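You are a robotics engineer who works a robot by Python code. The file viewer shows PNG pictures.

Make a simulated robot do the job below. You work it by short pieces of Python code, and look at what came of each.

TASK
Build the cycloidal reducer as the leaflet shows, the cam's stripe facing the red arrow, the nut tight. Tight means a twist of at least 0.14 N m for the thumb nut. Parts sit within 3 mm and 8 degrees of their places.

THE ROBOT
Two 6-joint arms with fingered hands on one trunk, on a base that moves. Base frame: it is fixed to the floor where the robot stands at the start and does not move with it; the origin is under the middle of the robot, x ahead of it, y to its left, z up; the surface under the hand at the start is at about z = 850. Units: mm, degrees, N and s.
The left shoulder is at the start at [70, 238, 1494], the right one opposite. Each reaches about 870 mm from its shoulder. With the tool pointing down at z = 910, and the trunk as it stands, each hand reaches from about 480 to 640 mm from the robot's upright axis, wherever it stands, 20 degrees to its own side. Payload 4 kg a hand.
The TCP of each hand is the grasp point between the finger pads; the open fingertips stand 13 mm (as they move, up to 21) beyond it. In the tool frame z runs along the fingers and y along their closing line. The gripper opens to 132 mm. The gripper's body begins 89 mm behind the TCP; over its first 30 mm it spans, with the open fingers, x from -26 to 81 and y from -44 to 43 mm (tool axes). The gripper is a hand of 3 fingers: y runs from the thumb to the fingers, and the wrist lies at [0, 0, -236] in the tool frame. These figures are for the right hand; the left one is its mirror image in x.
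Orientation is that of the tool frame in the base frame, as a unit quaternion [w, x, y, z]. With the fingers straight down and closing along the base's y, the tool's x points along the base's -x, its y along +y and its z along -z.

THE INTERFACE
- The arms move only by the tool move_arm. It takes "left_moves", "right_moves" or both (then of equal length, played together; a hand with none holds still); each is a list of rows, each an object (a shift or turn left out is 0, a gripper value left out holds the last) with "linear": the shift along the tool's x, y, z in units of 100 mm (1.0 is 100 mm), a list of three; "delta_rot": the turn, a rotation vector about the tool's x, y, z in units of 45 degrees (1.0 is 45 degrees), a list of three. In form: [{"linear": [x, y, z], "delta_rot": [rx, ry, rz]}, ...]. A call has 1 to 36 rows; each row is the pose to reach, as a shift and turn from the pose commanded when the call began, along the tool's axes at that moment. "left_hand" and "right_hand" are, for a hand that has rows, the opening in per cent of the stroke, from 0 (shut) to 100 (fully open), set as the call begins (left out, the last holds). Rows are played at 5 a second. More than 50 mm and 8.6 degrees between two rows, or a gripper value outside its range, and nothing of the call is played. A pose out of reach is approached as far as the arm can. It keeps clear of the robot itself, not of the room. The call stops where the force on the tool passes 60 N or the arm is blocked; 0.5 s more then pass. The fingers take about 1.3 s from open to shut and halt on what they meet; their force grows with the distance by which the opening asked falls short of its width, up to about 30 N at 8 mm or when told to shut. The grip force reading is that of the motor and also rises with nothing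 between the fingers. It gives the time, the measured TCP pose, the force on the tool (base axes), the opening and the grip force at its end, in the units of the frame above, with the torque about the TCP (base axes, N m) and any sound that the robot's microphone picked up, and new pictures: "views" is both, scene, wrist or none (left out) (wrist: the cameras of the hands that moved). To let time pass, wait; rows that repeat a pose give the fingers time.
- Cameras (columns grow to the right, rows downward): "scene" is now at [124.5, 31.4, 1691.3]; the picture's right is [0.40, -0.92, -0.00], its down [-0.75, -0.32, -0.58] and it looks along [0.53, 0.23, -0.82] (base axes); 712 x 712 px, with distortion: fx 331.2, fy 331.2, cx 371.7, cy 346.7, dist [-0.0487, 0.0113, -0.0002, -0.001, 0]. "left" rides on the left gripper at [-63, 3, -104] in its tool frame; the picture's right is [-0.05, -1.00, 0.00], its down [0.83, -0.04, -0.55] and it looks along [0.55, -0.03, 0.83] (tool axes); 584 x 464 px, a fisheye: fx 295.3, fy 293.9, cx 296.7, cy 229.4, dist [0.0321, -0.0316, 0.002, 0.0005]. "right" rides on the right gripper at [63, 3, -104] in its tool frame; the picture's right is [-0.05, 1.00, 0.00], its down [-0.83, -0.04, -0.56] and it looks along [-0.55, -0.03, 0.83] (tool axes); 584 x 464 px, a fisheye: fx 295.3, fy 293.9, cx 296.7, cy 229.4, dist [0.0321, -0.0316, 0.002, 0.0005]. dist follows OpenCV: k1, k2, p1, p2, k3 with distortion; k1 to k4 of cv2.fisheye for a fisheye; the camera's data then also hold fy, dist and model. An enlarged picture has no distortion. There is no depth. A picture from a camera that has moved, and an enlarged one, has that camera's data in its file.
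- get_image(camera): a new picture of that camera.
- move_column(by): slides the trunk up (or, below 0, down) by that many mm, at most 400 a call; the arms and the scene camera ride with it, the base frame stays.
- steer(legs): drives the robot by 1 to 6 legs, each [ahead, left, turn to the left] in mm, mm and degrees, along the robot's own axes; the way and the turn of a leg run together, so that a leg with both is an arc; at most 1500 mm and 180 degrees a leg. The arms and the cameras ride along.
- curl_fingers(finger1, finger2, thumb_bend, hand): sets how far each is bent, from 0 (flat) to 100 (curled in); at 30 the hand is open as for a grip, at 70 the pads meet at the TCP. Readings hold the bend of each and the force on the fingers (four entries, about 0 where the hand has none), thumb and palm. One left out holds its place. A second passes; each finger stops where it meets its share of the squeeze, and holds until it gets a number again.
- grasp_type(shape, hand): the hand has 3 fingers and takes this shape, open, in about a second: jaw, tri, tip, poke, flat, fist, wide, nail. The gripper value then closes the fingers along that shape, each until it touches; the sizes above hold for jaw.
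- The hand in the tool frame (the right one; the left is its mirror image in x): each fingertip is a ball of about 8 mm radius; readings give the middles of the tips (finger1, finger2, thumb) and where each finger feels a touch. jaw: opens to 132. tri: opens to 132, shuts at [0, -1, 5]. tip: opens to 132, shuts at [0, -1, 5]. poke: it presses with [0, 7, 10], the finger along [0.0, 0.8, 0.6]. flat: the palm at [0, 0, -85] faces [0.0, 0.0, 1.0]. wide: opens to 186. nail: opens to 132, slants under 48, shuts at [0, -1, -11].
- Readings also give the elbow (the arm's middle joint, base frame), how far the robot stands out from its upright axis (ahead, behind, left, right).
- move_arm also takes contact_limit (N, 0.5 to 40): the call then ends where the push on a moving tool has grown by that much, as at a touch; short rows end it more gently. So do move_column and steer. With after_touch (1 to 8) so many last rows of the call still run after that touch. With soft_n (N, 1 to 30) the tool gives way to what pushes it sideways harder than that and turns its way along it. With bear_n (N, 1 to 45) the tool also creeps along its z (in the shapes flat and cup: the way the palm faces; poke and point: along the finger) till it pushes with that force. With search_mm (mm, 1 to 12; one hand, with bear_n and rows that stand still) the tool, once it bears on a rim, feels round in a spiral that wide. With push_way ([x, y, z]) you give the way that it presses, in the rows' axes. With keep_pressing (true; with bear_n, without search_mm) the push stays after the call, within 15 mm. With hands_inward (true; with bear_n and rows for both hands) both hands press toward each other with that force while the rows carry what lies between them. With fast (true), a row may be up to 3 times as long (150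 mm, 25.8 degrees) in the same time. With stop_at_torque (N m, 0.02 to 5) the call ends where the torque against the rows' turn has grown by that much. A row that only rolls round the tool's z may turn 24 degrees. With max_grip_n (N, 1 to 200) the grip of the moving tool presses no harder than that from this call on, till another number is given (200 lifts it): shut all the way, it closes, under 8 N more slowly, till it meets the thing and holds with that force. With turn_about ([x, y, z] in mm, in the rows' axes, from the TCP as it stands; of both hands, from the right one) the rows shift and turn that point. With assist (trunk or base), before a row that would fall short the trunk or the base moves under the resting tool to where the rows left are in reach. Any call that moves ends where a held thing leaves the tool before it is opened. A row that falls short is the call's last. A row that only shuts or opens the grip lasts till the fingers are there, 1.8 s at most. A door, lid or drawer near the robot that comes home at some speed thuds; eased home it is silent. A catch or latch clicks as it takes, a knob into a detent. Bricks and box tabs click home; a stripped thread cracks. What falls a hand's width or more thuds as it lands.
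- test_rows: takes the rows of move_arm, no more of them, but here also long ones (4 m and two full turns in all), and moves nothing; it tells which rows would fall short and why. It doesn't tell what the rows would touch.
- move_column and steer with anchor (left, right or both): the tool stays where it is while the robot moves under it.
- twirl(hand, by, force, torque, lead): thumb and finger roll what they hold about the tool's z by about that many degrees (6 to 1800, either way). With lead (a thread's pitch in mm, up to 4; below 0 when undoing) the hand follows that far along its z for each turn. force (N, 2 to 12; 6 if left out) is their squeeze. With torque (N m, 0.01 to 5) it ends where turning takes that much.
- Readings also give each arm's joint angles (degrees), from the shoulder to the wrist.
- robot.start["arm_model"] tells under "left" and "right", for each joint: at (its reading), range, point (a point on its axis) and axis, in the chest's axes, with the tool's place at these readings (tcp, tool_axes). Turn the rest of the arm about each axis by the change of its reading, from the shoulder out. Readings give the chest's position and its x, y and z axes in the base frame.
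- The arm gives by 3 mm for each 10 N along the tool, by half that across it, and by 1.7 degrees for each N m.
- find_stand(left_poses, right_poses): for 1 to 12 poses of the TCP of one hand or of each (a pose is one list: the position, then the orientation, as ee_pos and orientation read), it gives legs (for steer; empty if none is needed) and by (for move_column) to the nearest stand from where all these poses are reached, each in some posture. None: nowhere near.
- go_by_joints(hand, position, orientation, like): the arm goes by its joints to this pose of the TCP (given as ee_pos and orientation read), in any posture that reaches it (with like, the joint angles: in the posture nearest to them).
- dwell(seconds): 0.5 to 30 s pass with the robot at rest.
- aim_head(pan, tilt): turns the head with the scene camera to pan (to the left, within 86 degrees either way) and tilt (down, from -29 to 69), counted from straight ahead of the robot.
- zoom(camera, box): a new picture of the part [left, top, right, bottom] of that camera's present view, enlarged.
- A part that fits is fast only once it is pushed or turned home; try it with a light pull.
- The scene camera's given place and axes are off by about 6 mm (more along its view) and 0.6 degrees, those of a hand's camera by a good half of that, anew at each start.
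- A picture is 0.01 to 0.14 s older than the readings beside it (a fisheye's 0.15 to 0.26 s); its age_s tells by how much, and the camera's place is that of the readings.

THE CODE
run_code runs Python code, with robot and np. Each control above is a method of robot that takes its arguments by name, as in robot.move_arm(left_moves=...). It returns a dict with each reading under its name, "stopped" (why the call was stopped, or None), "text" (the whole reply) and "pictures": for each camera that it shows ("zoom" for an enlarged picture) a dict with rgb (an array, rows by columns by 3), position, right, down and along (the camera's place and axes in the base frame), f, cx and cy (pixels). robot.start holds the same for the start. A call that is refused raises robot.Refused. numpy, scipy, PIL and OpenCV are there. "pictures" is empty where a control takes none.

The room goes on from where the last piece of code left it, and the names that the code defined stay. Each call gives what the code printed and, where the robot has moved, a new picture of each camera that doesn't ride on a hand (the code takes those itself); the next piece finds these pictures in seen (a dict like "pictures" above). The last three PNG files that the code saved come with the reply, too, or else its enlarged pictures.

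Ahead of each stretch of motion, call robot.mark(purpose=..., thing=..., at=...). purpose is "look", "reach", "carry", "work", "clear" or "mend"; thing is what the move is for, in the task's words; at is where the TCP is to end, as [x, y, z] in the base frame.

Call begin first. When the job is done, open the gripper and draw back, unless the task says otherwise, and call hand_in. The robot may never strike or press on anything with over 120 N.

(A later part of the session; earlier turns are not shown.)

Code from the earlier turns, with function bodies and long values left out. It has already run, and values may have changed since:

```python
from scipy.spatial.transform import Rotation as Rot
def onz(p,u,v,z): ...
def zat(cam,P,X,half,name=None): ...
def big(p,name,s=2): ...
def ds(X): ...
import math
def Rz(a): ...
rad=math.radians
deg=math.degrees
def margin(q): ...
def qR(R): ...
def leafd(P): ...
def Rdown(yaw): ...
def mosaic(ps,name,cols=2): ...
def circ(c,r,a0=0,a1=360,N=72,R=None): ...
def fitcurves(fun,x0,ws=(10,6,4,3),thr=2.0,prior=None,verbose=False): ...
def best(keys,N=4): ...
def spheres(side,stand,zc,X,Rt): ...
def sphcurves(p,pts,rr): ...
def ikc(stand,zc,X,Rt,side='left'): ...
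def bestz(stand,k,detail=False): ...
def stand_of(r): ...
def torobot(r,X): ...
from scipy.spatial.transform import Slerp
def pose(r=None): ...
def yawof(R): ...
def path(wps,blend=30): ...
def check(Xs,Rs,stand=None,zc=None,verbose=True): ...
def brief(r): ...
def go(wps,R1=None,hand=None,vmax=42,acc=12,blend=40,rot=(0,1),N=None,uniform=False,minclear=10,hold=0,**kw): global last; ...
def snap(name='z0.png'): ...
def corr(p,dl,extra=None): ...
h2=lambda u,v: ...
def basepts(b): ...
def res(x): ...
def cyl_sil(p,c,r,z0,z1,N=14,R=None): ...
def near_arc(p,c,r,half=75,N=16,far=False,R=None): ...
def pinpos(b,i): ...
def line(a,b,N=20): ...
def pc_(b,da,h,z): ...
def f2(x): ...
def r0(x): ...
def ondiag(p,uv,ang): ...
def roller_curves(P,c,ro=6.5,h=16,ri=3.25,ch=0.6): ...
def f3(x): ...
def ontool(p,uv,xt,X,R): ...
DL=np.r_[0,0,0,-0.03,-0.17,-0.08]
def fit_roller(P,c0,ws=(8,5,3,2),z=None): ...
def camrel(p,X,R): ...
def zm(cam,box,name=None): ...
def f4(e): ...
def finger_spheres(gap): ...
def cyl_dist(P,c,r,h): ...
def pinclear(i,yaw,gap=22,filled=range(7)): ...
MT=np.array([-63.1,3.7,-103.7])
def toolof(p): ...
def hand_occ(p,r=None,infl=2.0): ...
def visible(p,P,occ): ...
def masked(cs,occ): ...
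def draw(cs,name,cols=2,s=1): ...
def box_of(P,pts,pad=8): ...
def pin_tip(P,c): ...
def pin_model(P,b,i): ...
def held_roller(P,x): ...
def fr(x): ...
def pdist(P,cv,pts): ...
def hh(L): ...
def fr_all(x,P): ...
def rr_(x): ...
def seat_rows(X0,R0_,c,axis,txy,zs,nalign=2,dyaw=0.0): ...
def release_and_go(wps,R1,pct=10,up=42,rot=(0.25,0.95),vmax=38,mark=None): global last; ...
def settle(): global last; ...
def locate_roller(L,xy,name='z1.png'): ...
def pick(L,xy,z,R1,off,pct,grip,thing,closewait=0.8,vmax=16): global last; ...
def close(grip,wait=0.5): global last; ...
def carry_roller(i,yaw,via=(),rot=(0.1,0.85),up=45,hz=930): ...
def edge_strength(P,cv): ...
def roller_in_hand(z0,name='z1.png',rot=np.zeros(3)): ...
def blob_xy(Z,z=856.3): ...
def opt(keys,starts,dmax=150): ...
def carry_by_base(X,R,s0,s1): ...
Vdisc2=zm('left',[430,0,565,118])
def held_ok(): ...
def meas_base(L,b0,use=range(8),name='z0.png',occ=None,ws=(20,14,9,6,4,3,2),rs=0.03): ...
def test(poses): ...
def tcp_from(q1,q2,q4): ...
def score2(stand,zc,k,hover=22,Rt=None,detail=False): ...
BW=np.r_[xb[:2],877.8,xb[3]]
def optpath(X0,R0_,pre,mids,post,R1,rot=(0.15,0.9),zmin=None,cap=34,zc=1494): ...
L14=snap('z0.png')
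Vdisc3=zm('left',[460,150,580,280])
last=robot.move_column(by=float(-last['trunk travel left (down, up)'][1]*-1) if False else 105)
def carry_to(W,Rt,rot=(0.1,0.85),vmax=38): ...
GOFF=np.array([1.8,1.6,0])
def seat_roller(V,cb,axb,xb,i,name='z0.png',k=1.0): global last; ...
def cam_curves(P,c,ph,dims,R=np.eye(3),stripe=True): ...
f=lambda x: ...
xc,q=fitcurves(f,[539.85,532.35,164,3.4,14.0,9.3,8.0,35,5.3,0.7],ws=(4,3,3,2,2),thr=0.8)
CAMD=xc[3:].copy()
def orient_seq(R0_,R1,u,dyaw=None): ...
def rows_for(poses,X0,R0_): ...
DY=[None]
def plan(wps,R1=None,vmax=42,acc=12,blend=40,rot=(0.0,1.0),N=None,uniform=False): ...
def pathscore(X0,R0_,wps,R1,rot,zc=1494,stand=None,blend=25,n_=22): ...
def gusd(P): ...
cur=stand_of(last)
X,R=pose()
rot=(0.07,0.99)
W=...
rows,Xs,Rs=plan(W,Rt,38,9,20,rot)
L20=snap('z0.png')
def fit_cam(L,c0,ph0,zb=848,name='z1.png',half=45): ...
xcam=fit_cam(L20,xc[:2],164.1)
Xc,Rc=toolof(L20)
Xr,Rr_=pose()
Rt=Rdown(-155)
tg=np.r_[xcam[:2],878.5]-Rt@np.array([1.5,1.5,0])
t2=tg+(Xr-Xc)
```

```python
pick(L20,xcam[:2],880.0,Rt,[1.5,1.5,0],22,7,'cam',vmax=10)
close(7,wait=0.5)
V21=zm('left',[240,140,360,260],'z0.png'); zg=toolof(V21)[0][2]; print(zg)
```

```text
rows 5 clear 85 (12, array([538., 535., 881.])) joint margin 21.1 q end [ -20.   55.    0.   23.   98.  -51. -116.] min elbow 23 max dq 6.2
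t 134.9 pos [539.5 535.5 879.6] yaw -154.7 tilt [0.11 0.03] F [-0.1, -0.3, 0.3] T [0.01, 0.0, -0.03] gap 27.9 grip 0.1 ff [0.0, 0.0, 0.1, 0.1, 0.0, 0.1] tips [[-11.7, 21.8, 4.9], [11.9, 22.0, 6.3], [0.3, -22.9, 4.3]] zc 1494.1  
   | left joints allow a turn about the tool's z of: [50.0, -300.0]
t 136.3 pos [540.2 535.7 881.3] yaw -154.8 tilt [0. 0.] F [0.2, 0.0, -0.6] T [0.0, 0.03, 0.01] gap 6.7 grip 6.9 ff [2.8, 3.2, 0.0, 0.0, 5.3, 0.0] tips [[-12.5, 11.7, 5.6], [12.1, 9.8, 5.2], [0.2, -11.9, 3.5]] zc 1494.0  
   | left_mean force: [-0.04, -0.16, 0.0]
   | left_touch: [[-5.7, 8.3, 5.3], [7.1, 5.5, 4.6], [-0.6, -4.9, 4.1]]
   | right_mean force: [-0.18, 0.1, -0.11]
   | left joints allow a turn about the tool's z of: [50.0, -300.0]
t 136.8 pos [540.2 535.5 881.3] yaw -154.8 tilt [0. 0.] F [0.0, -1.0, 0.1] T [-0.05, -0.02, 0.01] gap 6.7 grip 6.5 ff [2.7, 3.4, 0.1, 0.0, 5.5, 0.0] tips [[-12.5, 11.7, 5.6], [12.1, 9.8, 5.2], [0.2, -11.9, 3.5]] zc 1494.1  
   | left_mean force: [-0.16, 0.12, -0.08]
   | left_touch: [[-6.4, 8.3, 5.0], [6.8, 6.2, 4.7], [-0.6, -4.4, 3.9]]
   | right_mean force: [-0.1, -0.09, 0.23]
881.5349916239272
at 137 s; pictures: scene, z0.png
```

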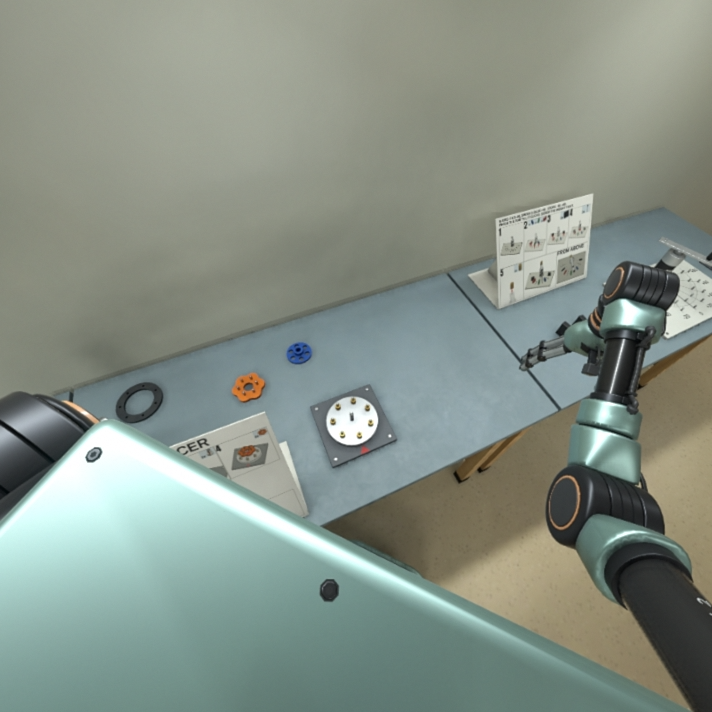

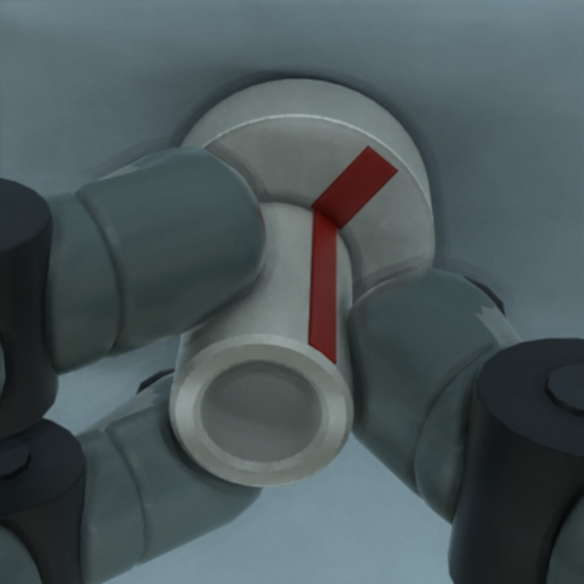

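```python
def held_pose(P,x,h):
    X,R=toolof(P['_raw']); Rr=R@Rot.from_rotvec(np.radians([x[3],x[4],0])).as_matrix()@np.diag([-1.,1,-1]); top=X+R@x[:3]; return top-h*Rr[:,2],Rr
def cam_in_hand(x0,rot=np.zeros(3),name='z1.png',ws=(6,4,3,2,2),search=True):
    V=zm('left',[240,140,360,260]); P=corr(V,DL,np.r_[0,0,0,rot]); P['_raw']=V; occ=hand_occ(V,infl=1.0); x0=np.array(x0,float)
    def g(x): c,Rr=held_pose(P,x,36); return cam_curves(P,c,x[5],CAMD,Rr)
    if search:
        sc=lambda a,b:sum(edge_strength(P,c[1]).sum() for c in g(np.r_[a,b,x0[2:]])[:4])
        _,a,b=max((sc(x0[0]+a,x0[1]+b),x0[0]+a,x0[1]+b) for a in np.arange(-3,3.1,0.2) for b in np.arange(-3,3.1,0.2)); x0[:2]=a,b
    ms=[m[2] for m in masked(g(x0),occ)]
    for k in range(4): ms[k][:]=True
    f=lambda x:[(c[0],c[1],m) for c,m in zip(g(x),ms)]
    x,q=fitcurves(f,x0,ws=ws,thr=0.8,prior=lambda x:[(x[2]-x0[2])/0.3]); draw(f(x),name,1,2)
    c,Rr=held_pose(P,x,36); u=Rr@np.array([math.cos(rad(x[5])),math.sin(rad(x[5])),0]); ph=deg(math.atan2(u[1],u[0]))
    print('cam in hand',x,q,'bottom',c,'axis',Rr[:,2],'stripe dir',ph); return x,c,Rr[:,2],ph,V
xh,cb,axb,ph,_=cam_in_hand([1.3,2.5,-2.8,0,0,-40],name='z2.png',ws=(12,8,6,4,3,2))
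```

```text
cam in hand [  1.35   1.93  -3.87   1.82  -1.75 -37.59] (0.28, 213) bottom [541.5  537.38 849.44] axis [ 0.04 -0.02  1.  ] stripe dir 167.61936401884168
at 137 s; pictures: z2.png
```

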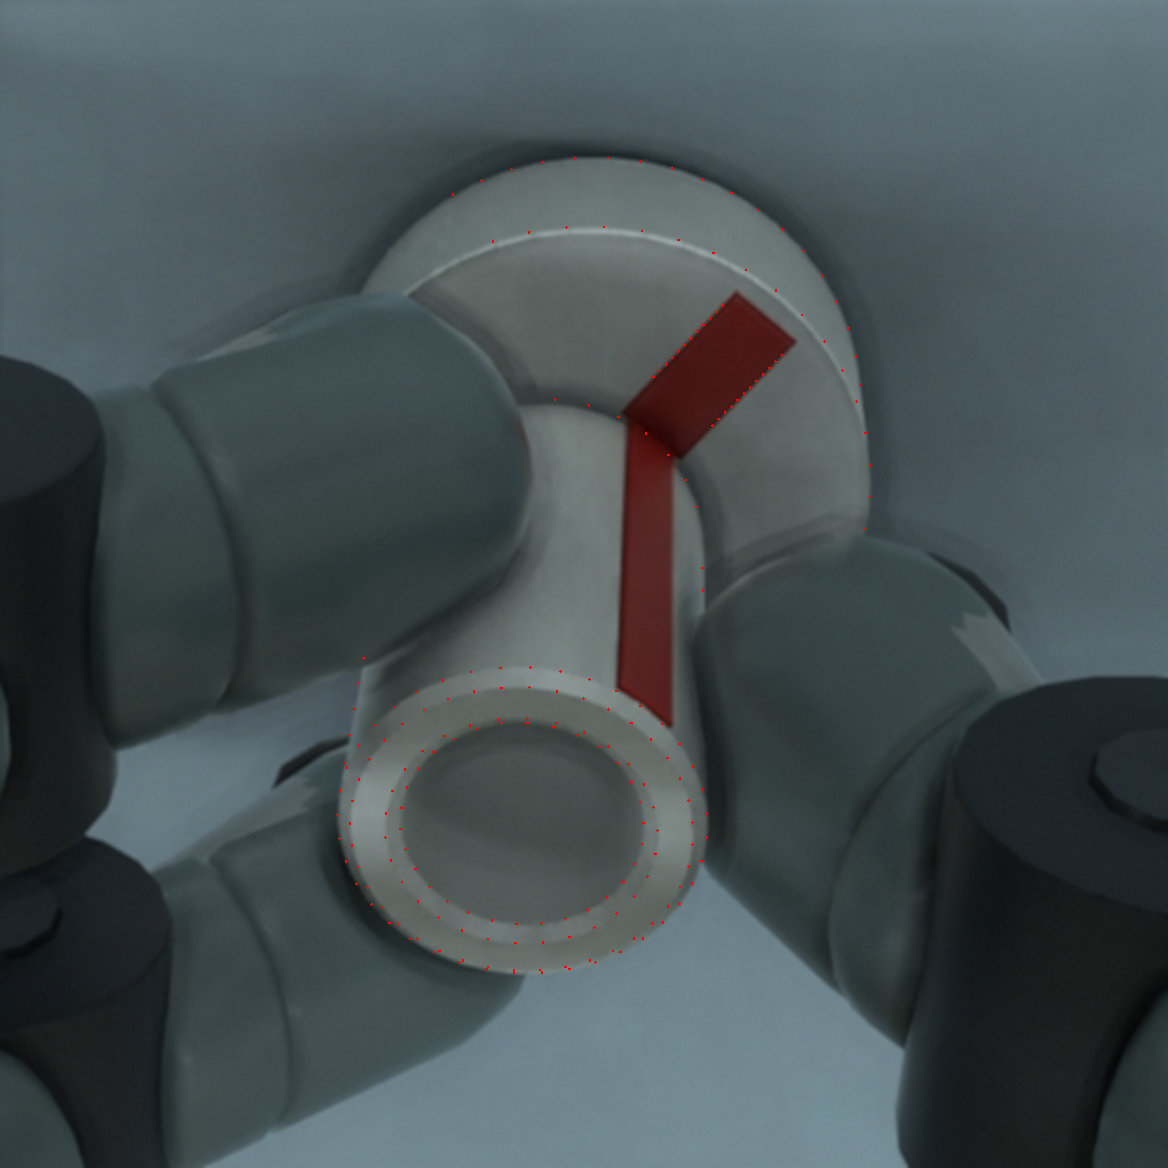

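```python
Rh=Rot.from_rotvec(np.radians([xh[3],xh[4],0])).as_matrix()
Rt=Rdown(BW[3]-xh[5])@Rh.T; bot_t=xh[:3]+Rh@np.array([0,0,36.])
tg=np.array([636.5,-103.5,931.5])-Rt@bot_t; print(tg,yawof(Rt))
X,R=pose(); rot=(0.08,0.8)
W=optpath(X,R,[X+[0,0,32]],[(625,380,925),(650,190,950),(650,20,972)],[tg+[0,0,10],tg],Rt,zmin=[915,925,962],zc=1493,cap=36,rot=rot)
rows,Xs,Rs=plan(W,Rt,38,9,25,rot); check(Xs,Rs); tx=robot.test_rows(left_moves=rows)['text']; print(tx.split('\n')[0]); assert 'every row' in tx
robot.mark(purpose='carry',thing='cam',at=[float(tg[0]),float(tg[1]),910.])
L22=carry_to(W,Rt,rot=rot); big(L22,'z2.png')
def occ_plus(L,extra):
    a,b=hand_occ(L,infl=1); return np.vstack([a]+[np.atleast_2d(e[0]) for e in extra]),np.r_[b,[e[1] for e in extra]]
xh,cb,axb,ph,V22=cam_in_hand(xh)
xb=meas_base(L22,np.r_[636.5,-103.5,BW[2:]],occ=occ_plus(L22,[(cb+[0,0,5],19),(cb+[0,0,20],10),(cb+[0,0,32],10)]))
```

```text
[ 634.32 -103.68  963.53] -119.73317489410223
via [[636.0, 386.0, 915.0], [639.0, 86.0, 950.0], [639.0, -38.0, 962.0]] len 699 scores [-8, 53, 45, 42, 41, 42, 46, 45, 45, 50, 58, 70, 63, 57, 46, 42, 38, 36, 42, 56, 54, 20]
  rows 23 clear 38 (9, array([639.,  33., 955.])) joint margin 2.8 q end [  0.  -6.   0.  99.  -8. -97.  -6.] min elbow 26 max dq 11.5
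every row is in reach
  rows 23 clear 38 (9, array([639.,  33., 955.])) joint margin 2.8 q end [  0.  -6.   0.  99.  -8. -97.  -6.] min elbow 26 max dq 11.5
t 142.4 pos [ 631.5 -103.9  962.8] yaw -119.6 tilt [2.74 0.53] F [-0.5, 1.0, 0.1] T [0.02, 0.02, 0.0] gap 7.8 grip 4.7 ff [2.7, 2.9, 0.0, 0.0, 3.6, 0.0] tips [[-12.5, 11.7, 5.6], [11.6, 9.4, 5.2], [-0.2, -11.6, 2.8]] zc 1492.9  
   | left_touch: [[-6.9, 6.8, 5.1], [6.0, 5.7, 4.6], [-2.3, -5.3, 4.5]]
   | left joints allow a turn about the tool's z of: [160.0, -170.0]
cam in hand [  0.51   1.98  -3.75   3.     1.44 -31.62] (0.28, 217) bottom [ 635.7  -101.02  930.73] axis [-0.02 -0.06  1.  ] stripe dir -151.3579355899357
base [ 639.61 -102.61  877.87 -157.36] rot [-0.01 -0.01 -0.01] (0.44, 239) pins [0, 1, 5, 6, 7]
at 143 s; pictures: scene, z2.png, z1.png, z0.png
```

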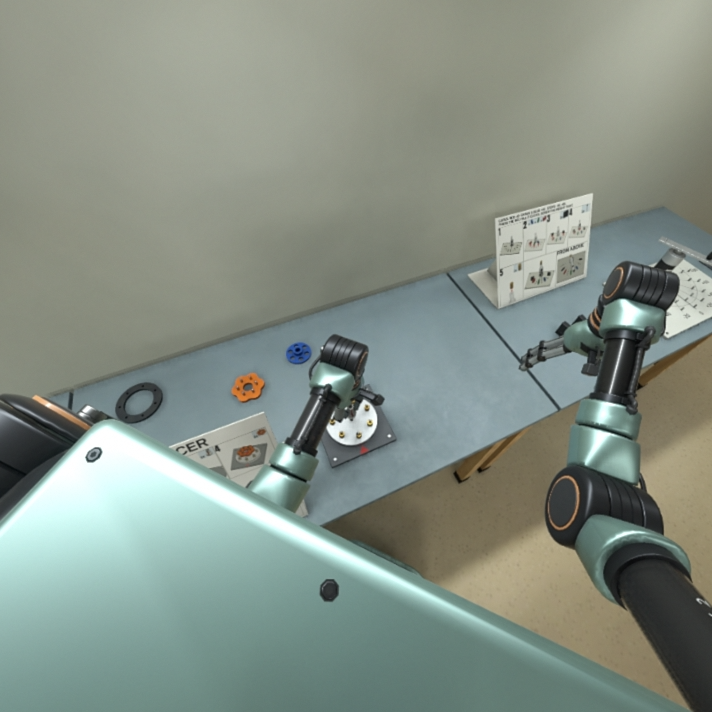

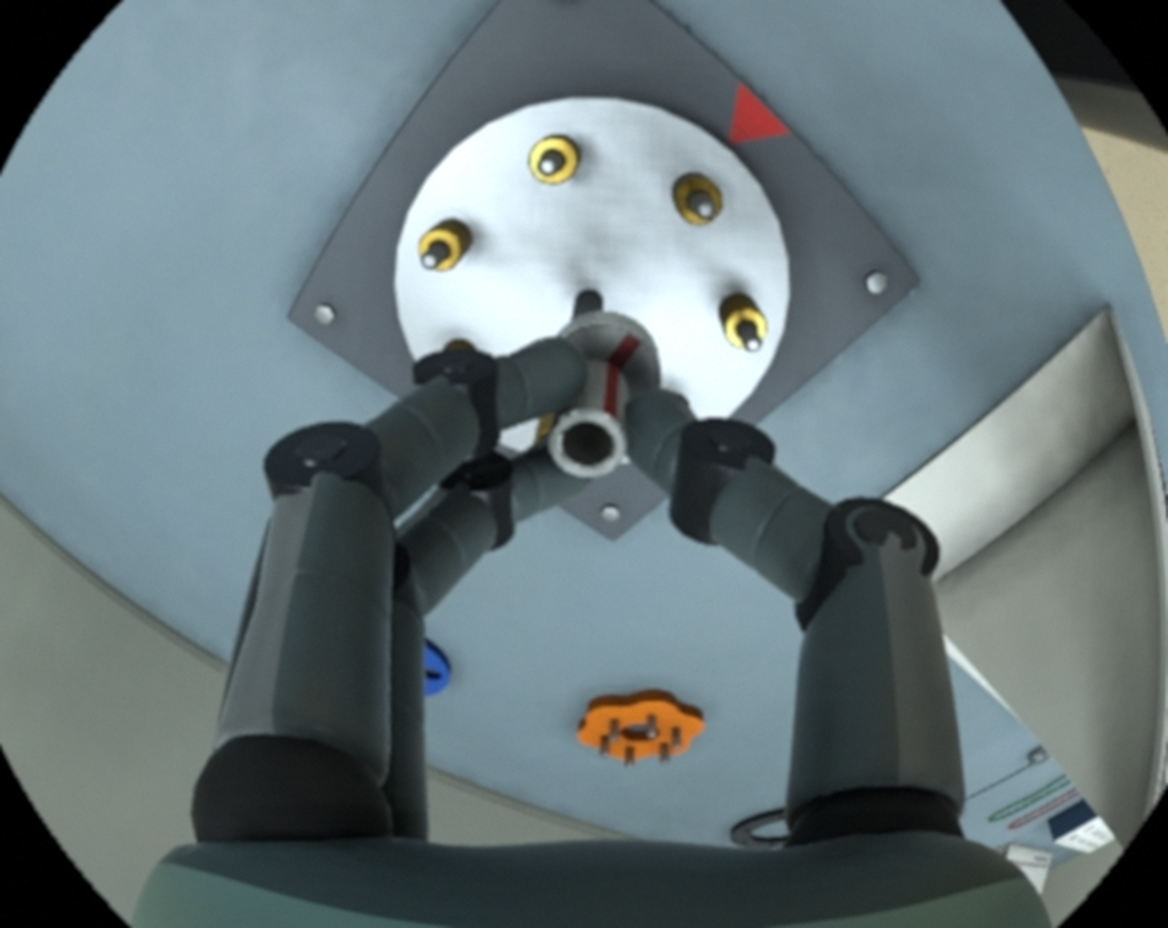

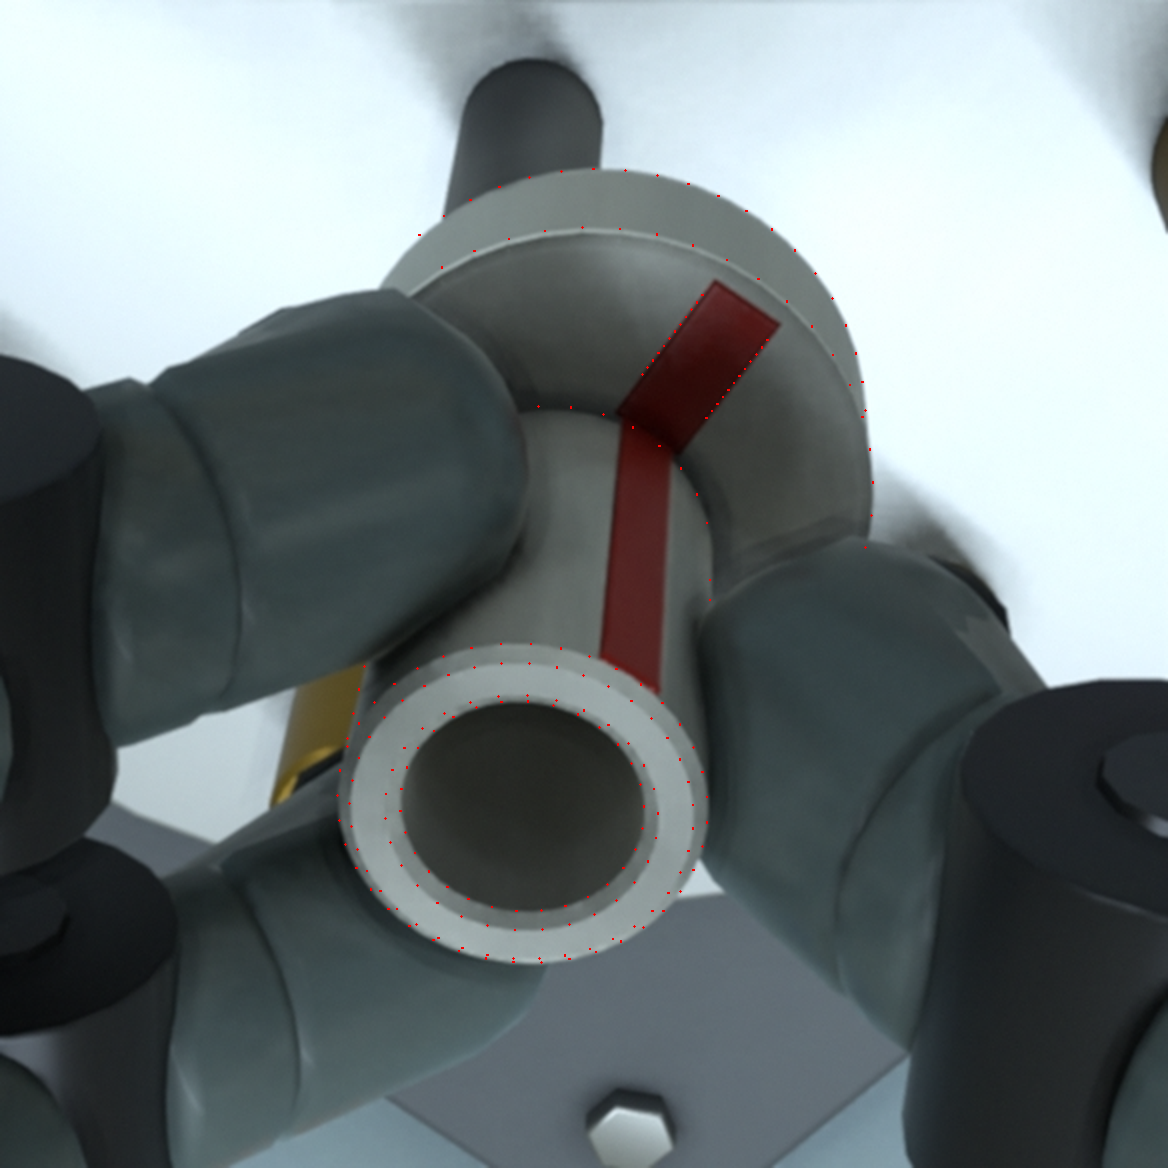

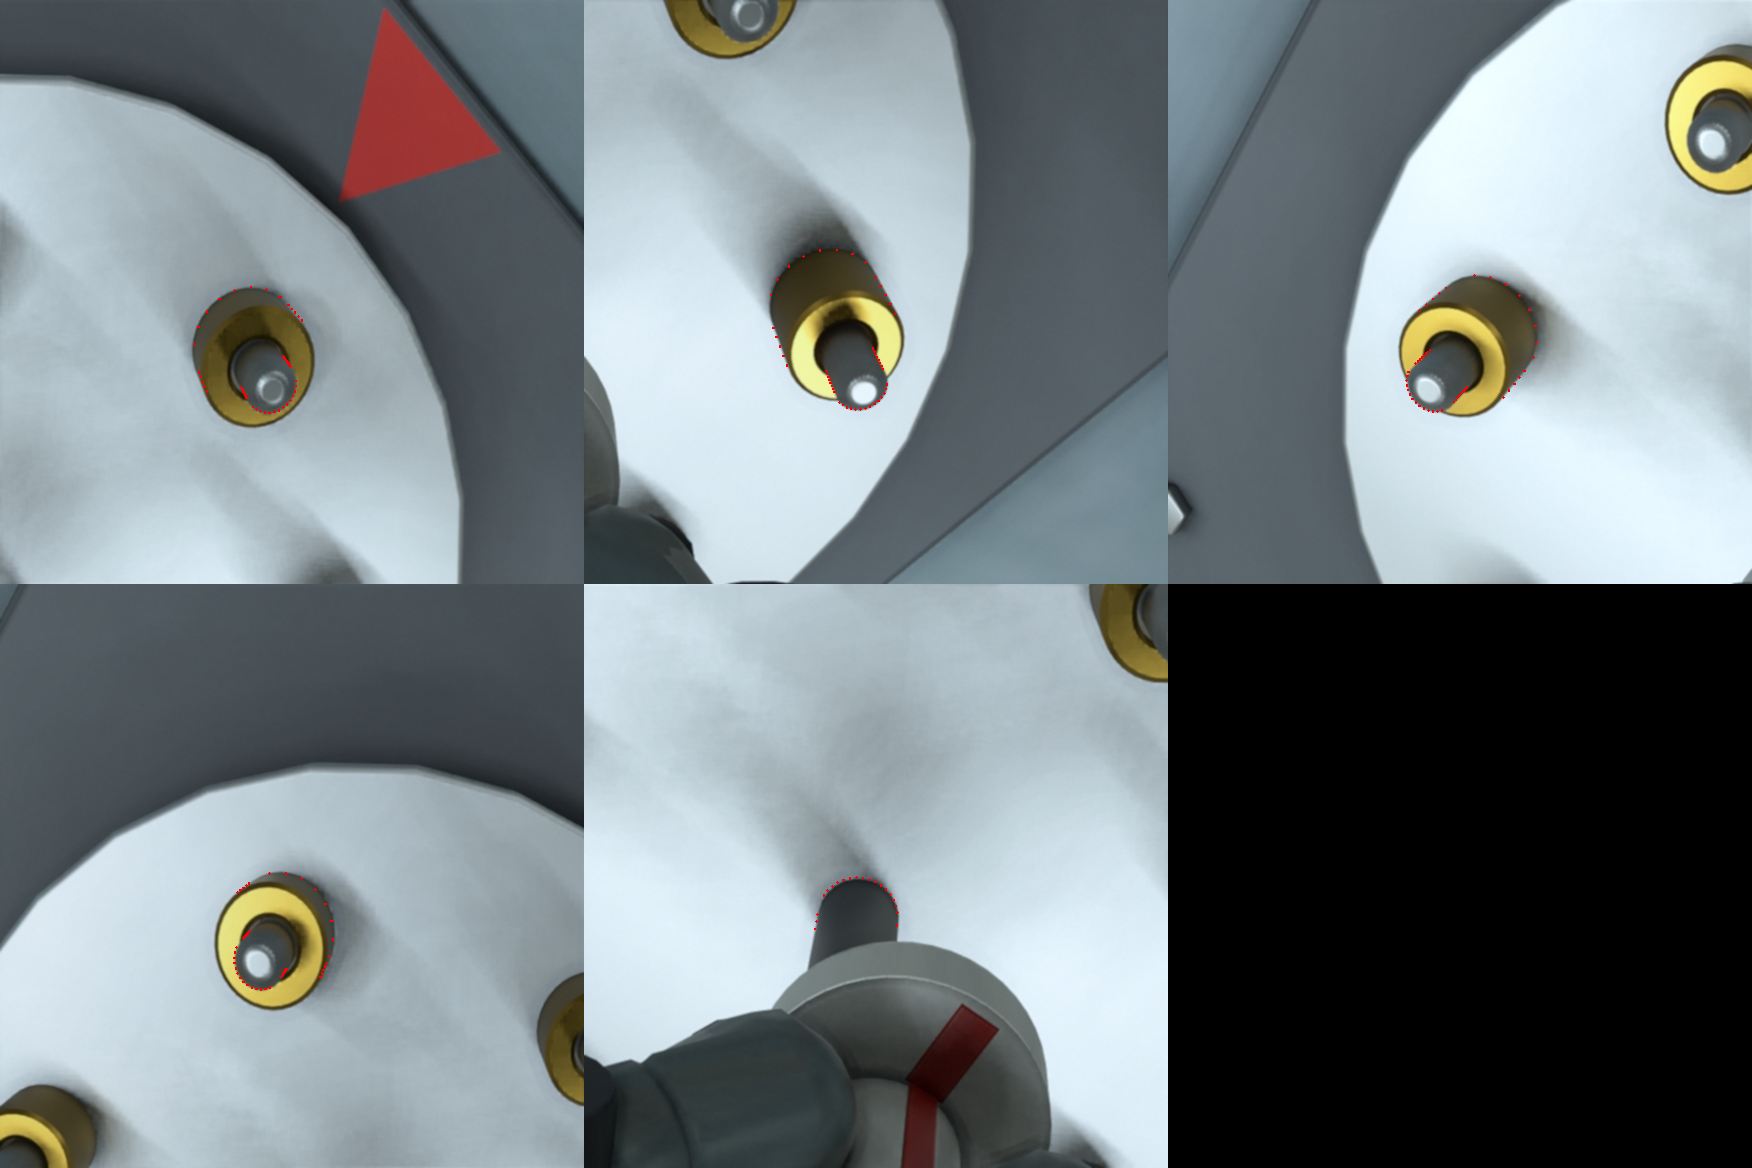

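```python
settle(); L22=snap(None)
xh,cb,axb,ph,V22=cam_in_hand(xh,search=False,name=None) if False else cam_in_hand(xh,search=False)
xb=meas_base(L22,xb[:4],occ=occ_plus(L22,[(cb+[0,0,5],19),(cb+[0,0,20],10),(cb+[0,0,32],10)]),name=None)
P=corr(L22,DL); A=np.array([onz(P,*h2(*uv),xb[2]-18) for uv in [(729,143),(740,82),(790,131)]]); 
print('arrow tip dir',deg(math.atan2(*(A[0]-xb[:3])[[1,0]])),'base mid dir',deg(math.atan2(*((A[1]+A[2])/2-xb[:3])[[1,0]])))
```

```text
cam in hand [  0.59   1.73  -3.75   2.2    1.1  -31.86] (0.27, 215) bottom [ 635.75 -101.64  930.72] axis [-0.03 -0.05  1.  ] stripe dir -151.60280053026017
base [ 639.59 -102.77  877.82 -157.36] rot [-0.01 -0.01 -0.  ] (0.39, 238) pins [0, 1, 5, 6, 7]
arrow tip dir -157.0029000798403 base mid dir -156.93046942469306
at 143 s; pictures: scene, z1.png
```

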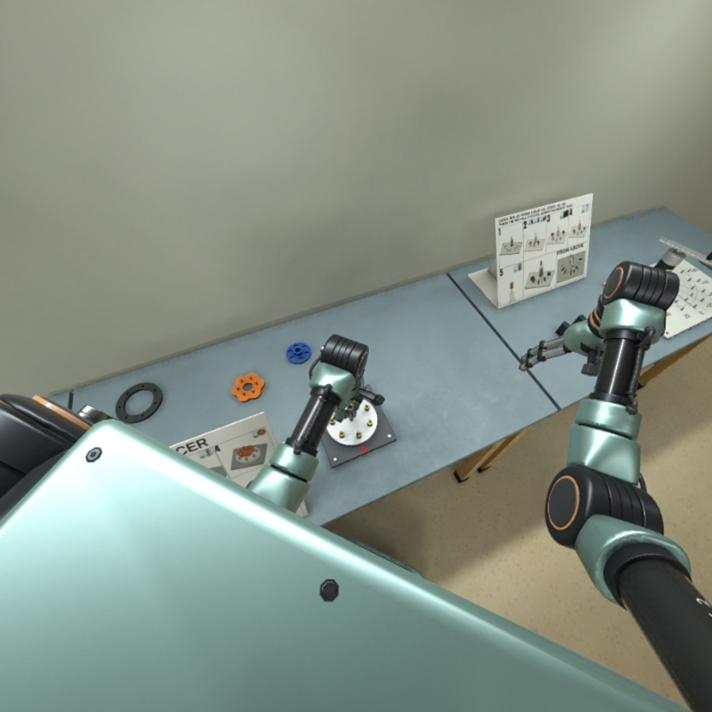

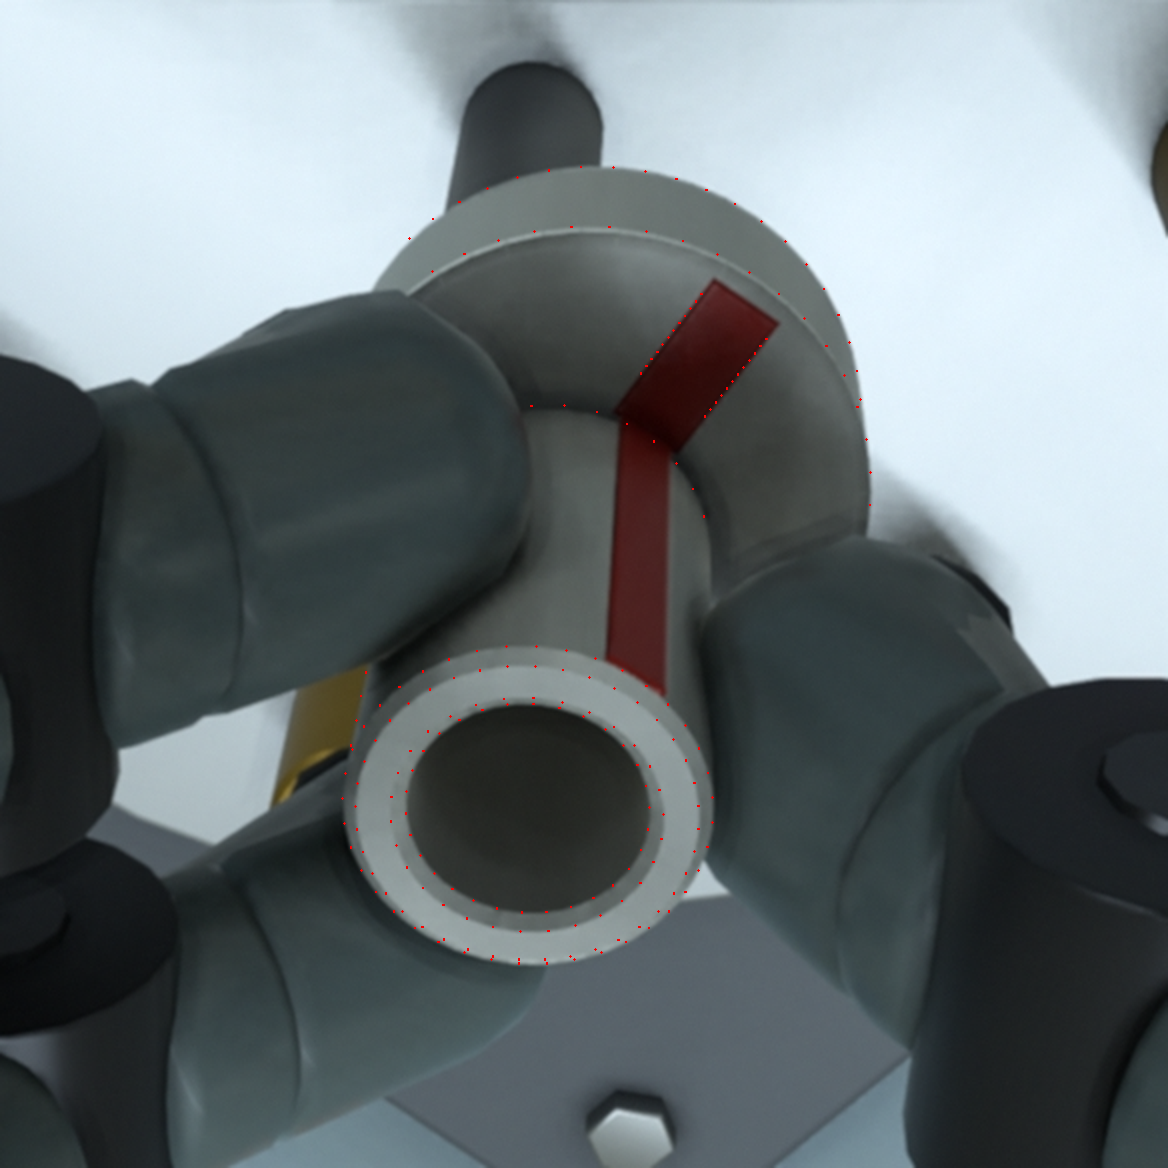

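```python
X,R=toolof(V22); zb=xb[2]; h0=cb[2]-zb
ax=np.r_[axb[:2]*0.75,0]; ax[2]=math.sqrt(1-ax@ax)
zs=[zb+h for h in (h0-1,h0-2.5,48.5,46,43,40,37.5,35,31,26,21,16,11,6.5,3,1.2,0,-0.8)]
rows,poses=seat_rows(X,R,cb,ax,xb[:2],zs,dyaw=(xb[3]-ph)); check([p[0] for p in poses],[p[1] for p in poses])
assert 'every row' in robot.test_rows(left_moves=rows)['text']
last=robot.move_arm(left_moves=rows,contact_limit=3); brief(last); print('expected',poses[-2][0])
settle(); L23=snap('z0.png'); xh2,cb2,axb2,ph2,V23=cam_in_hand(xh,ws=(10,6,4,3,2))
```

```text
rows 18 clear 70 (12, array([ 638., -103.,  909.])) joint margin 3.9 q end [  1.  -4.   0.  89.  -3. -88. -11.] min elbow 89 max dq 2.5
t 147.2 pos [ 635.6 -102.5  910.9] yaw -125.6 tilt [ 1.14 -1.47] F [0.4, 1.0, 1.8] T [0.02, -0.01, 0.0] gap 7.3 grip 5.7 ff [3.3, 3.0, 0.1, 0.0, 3.9, 0.1] tips [[-12.2, 11.7, 5.0], [11.6, 9.4, 5.2], [-0.4, -11.7, 3.3]] zc 1492.9  
   | left_touch: [[-6.6, 8.6, 5.1], [6.2, 5.9, 4.9], [-1.9, -5.2, 4.1]]
   | left joints allow a turn about the tool's z of: [160.0, -180.0]
expected [ 637.67 -102.75  910.01]
cam in hand [  0.65   2.13  -3.98   1.89   0.49 -31.28] (0.41, 201) bottom [ 638.55 -102.48  876.9 ] axis [-0.  0.  1.] stripe dir -156.97526491889664
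at 148 s; pictures: scene, z0.png, z1.png
```

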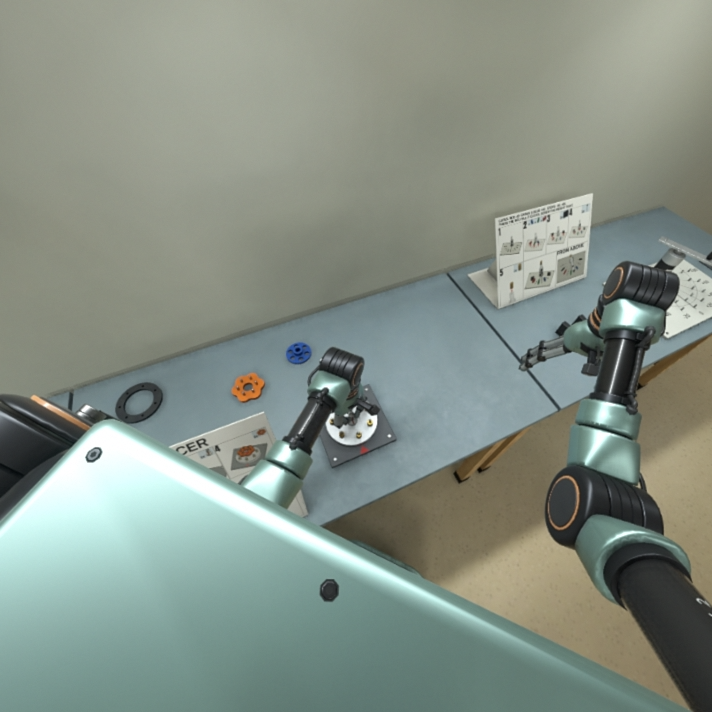

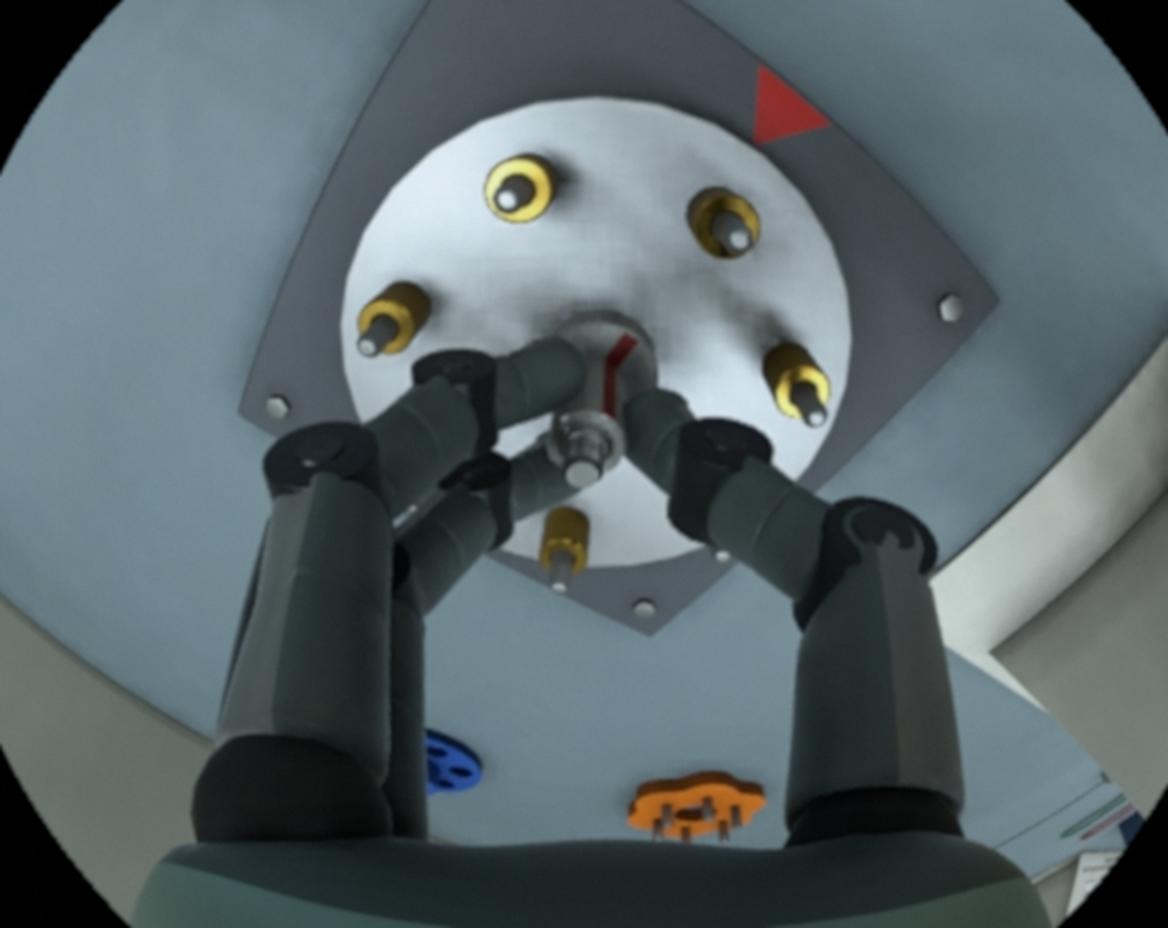

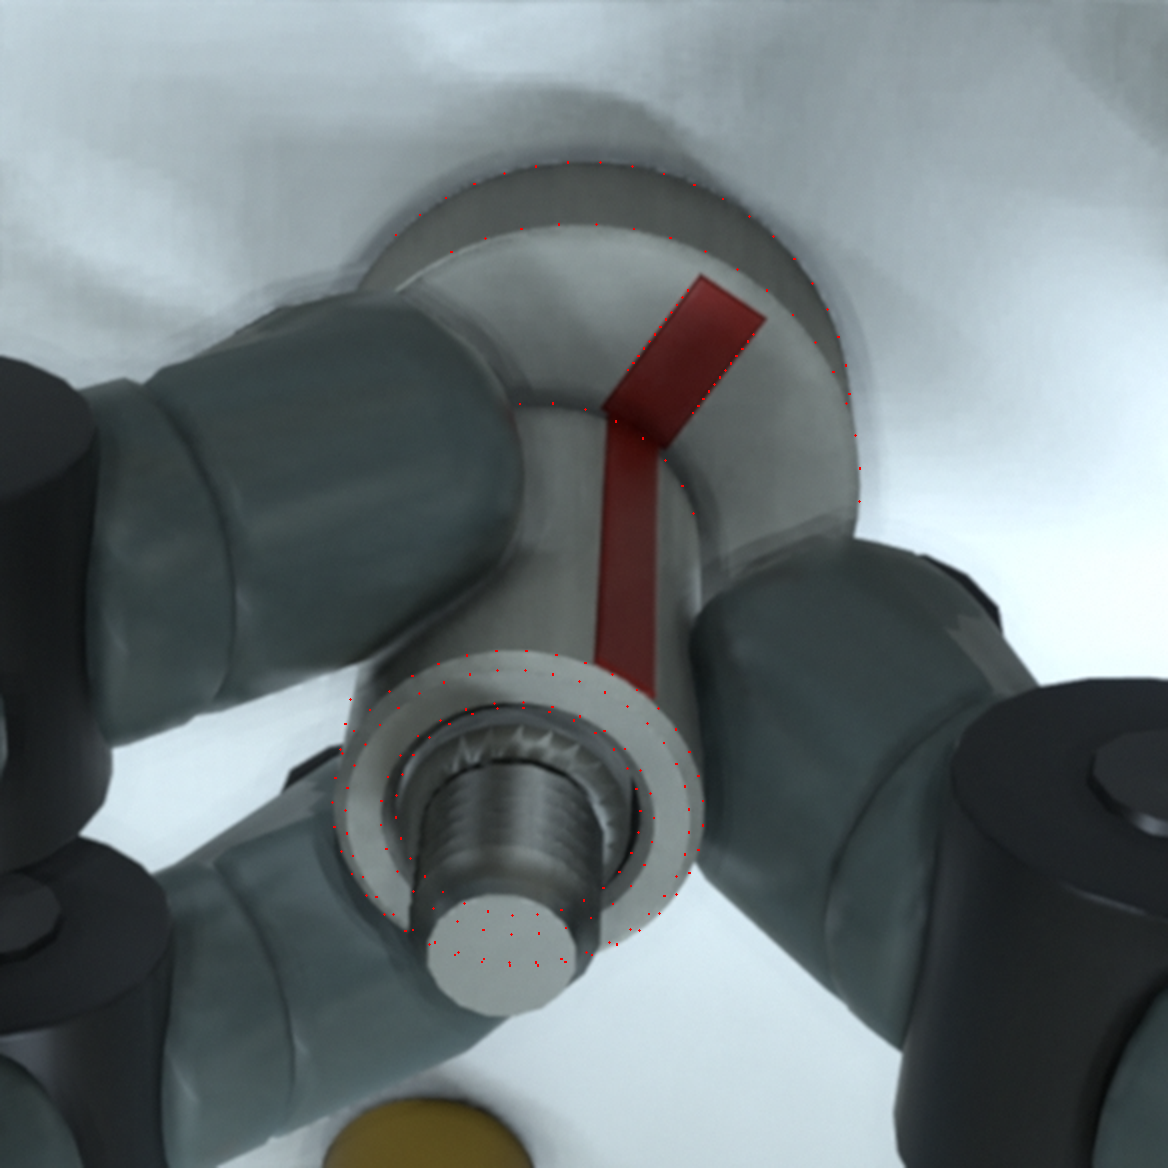

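```python
def cyc(tt,cl=0.4,e=3.5):
    x=50*np.cos(tt)-e*np.cos(7*tt); y=50*np.sin(tt)-e*np.sin(7*tt); dx=-50*np.sin(tt)+7*e*np.sin(7*tt); dy=50*np.cos(tt)-7*e*np.cos(7*tt); nn=np.hypot(dx,dy)
    nx,ny=dy/nn,-dx/nn; return np.stack([x-(7+cl)*nx,y-(7+cl)*ny,0*x],1),np.stack([nx,ny,0*x],1)   # valley at t=0
def disc_pin(c,R,k,rp): a=rad(30+60*k); return c+R@np.array([rp*math.cos(a),rp*math.sin(a),0])
def disc_curves(P,c,R,dims,bottom=True):
    cl,th,rh,rp,hp=dims; c=np.array(c,float); z=R[:,2]; tt=np.linspace(0,2*np.pi,180,endpoint=False); pr,nr=cyc(tt,cl); pw=pr@R.T+c; nw=nr@R.T
    face=((np.array(P['position'])-pw)*nw).sum(1)/np.linalg.norm(np.array(P['position'])-pw,axis=1)
    cs=[(P,pw+(th-0.3)*z,np.ones(180,bool)),(P,circ(c+(th-0.3)*z,rh,N=48,R=R),np.ones(48,bool))]
    if bottom: cs.append((P,pw+0.3*z,face>0.25))
    for k in range(6):
        pc=disc_pin(c,R,k,rp)+th*z; cs+=[(P,l,np.ones(8,bool)) for l in cyl_sil(P,pc,2.95,1.5,hp-2.5,8,R)]+[(P,near_arc(P,pc,2.95,70,8,False,R),np.ones(8,bool))]
        cs.append((P,circ(pc+hp*z,1.9,N=10,R=R),np.ones(10,bool)))
    return cs
def freeze(g,x0,occ=None):
    cs=g(np.array(x0,float)); ms=[(c[2] if len(c)>2 else np.ones(len(c[1]),bool))&(visible(c[0],c[1],occ) if occ is not None else True) for c in cs]
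    return lambda x:[(c[0],c[1],m) for c,m in zip(g(x),ms)]
Pd=corr(Vdisc3,DL); Pd2=corr(Vdisc2,DL); mosaic([Vdisc3,Vdisc2],'z0.png')
P14=corr(L14,DL); pts=np.array([onz(P14,*h2(*uv),873) for uv in [(1102,404),(1127,439),(1102,499),(1046,533),(1014,510),(1042,441)]]); c0=pts.mean(0); print(c0,np.linalg.norm(pts-c0,axis=1),np.degrees(np.arctan2(*(pts-c0)[:,[1,0]].T))%60)
```

```text
[750.84 193.1  873.  ] [26.13 25.68 25.9  25.74 26.28 25.57] [48.82 50.2  51.17 48.02 51.37 49.8 ]
at 148 s; pictures: z0.png
```

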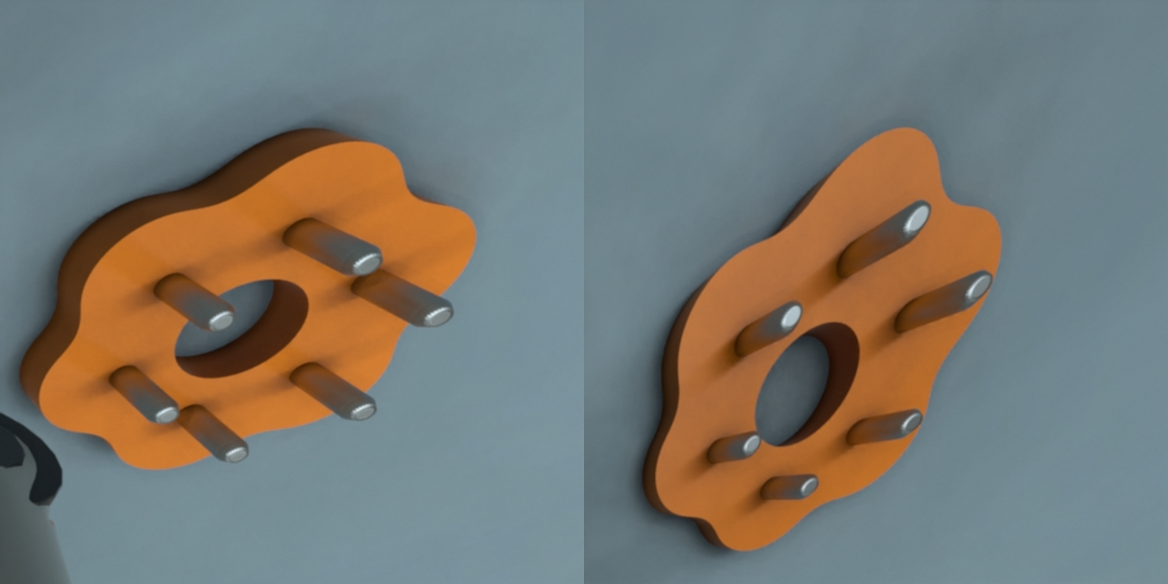

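```python
g=lambda x:disc_curves(Pd,[x[0],x[1],848],Rz(rad(x[2])),x[3:8])
x0=[750.6,193.2,19.9,0.4,10,14.3,26,15]; f=freeze(g,x0)
xd,q=fitcurves(f,x0,ws=(6,4,3,2,2),thr=1.0); print(xd,q); draw(f(xd),'z0.png',1,2); DISCD=xd[3:8].copy()
```

```text
[750.51 192.93  19.28   0.43  10.47  14.21  25.46  15.29] (0.25, 489)
at 148 s; pictures: z0.png
```

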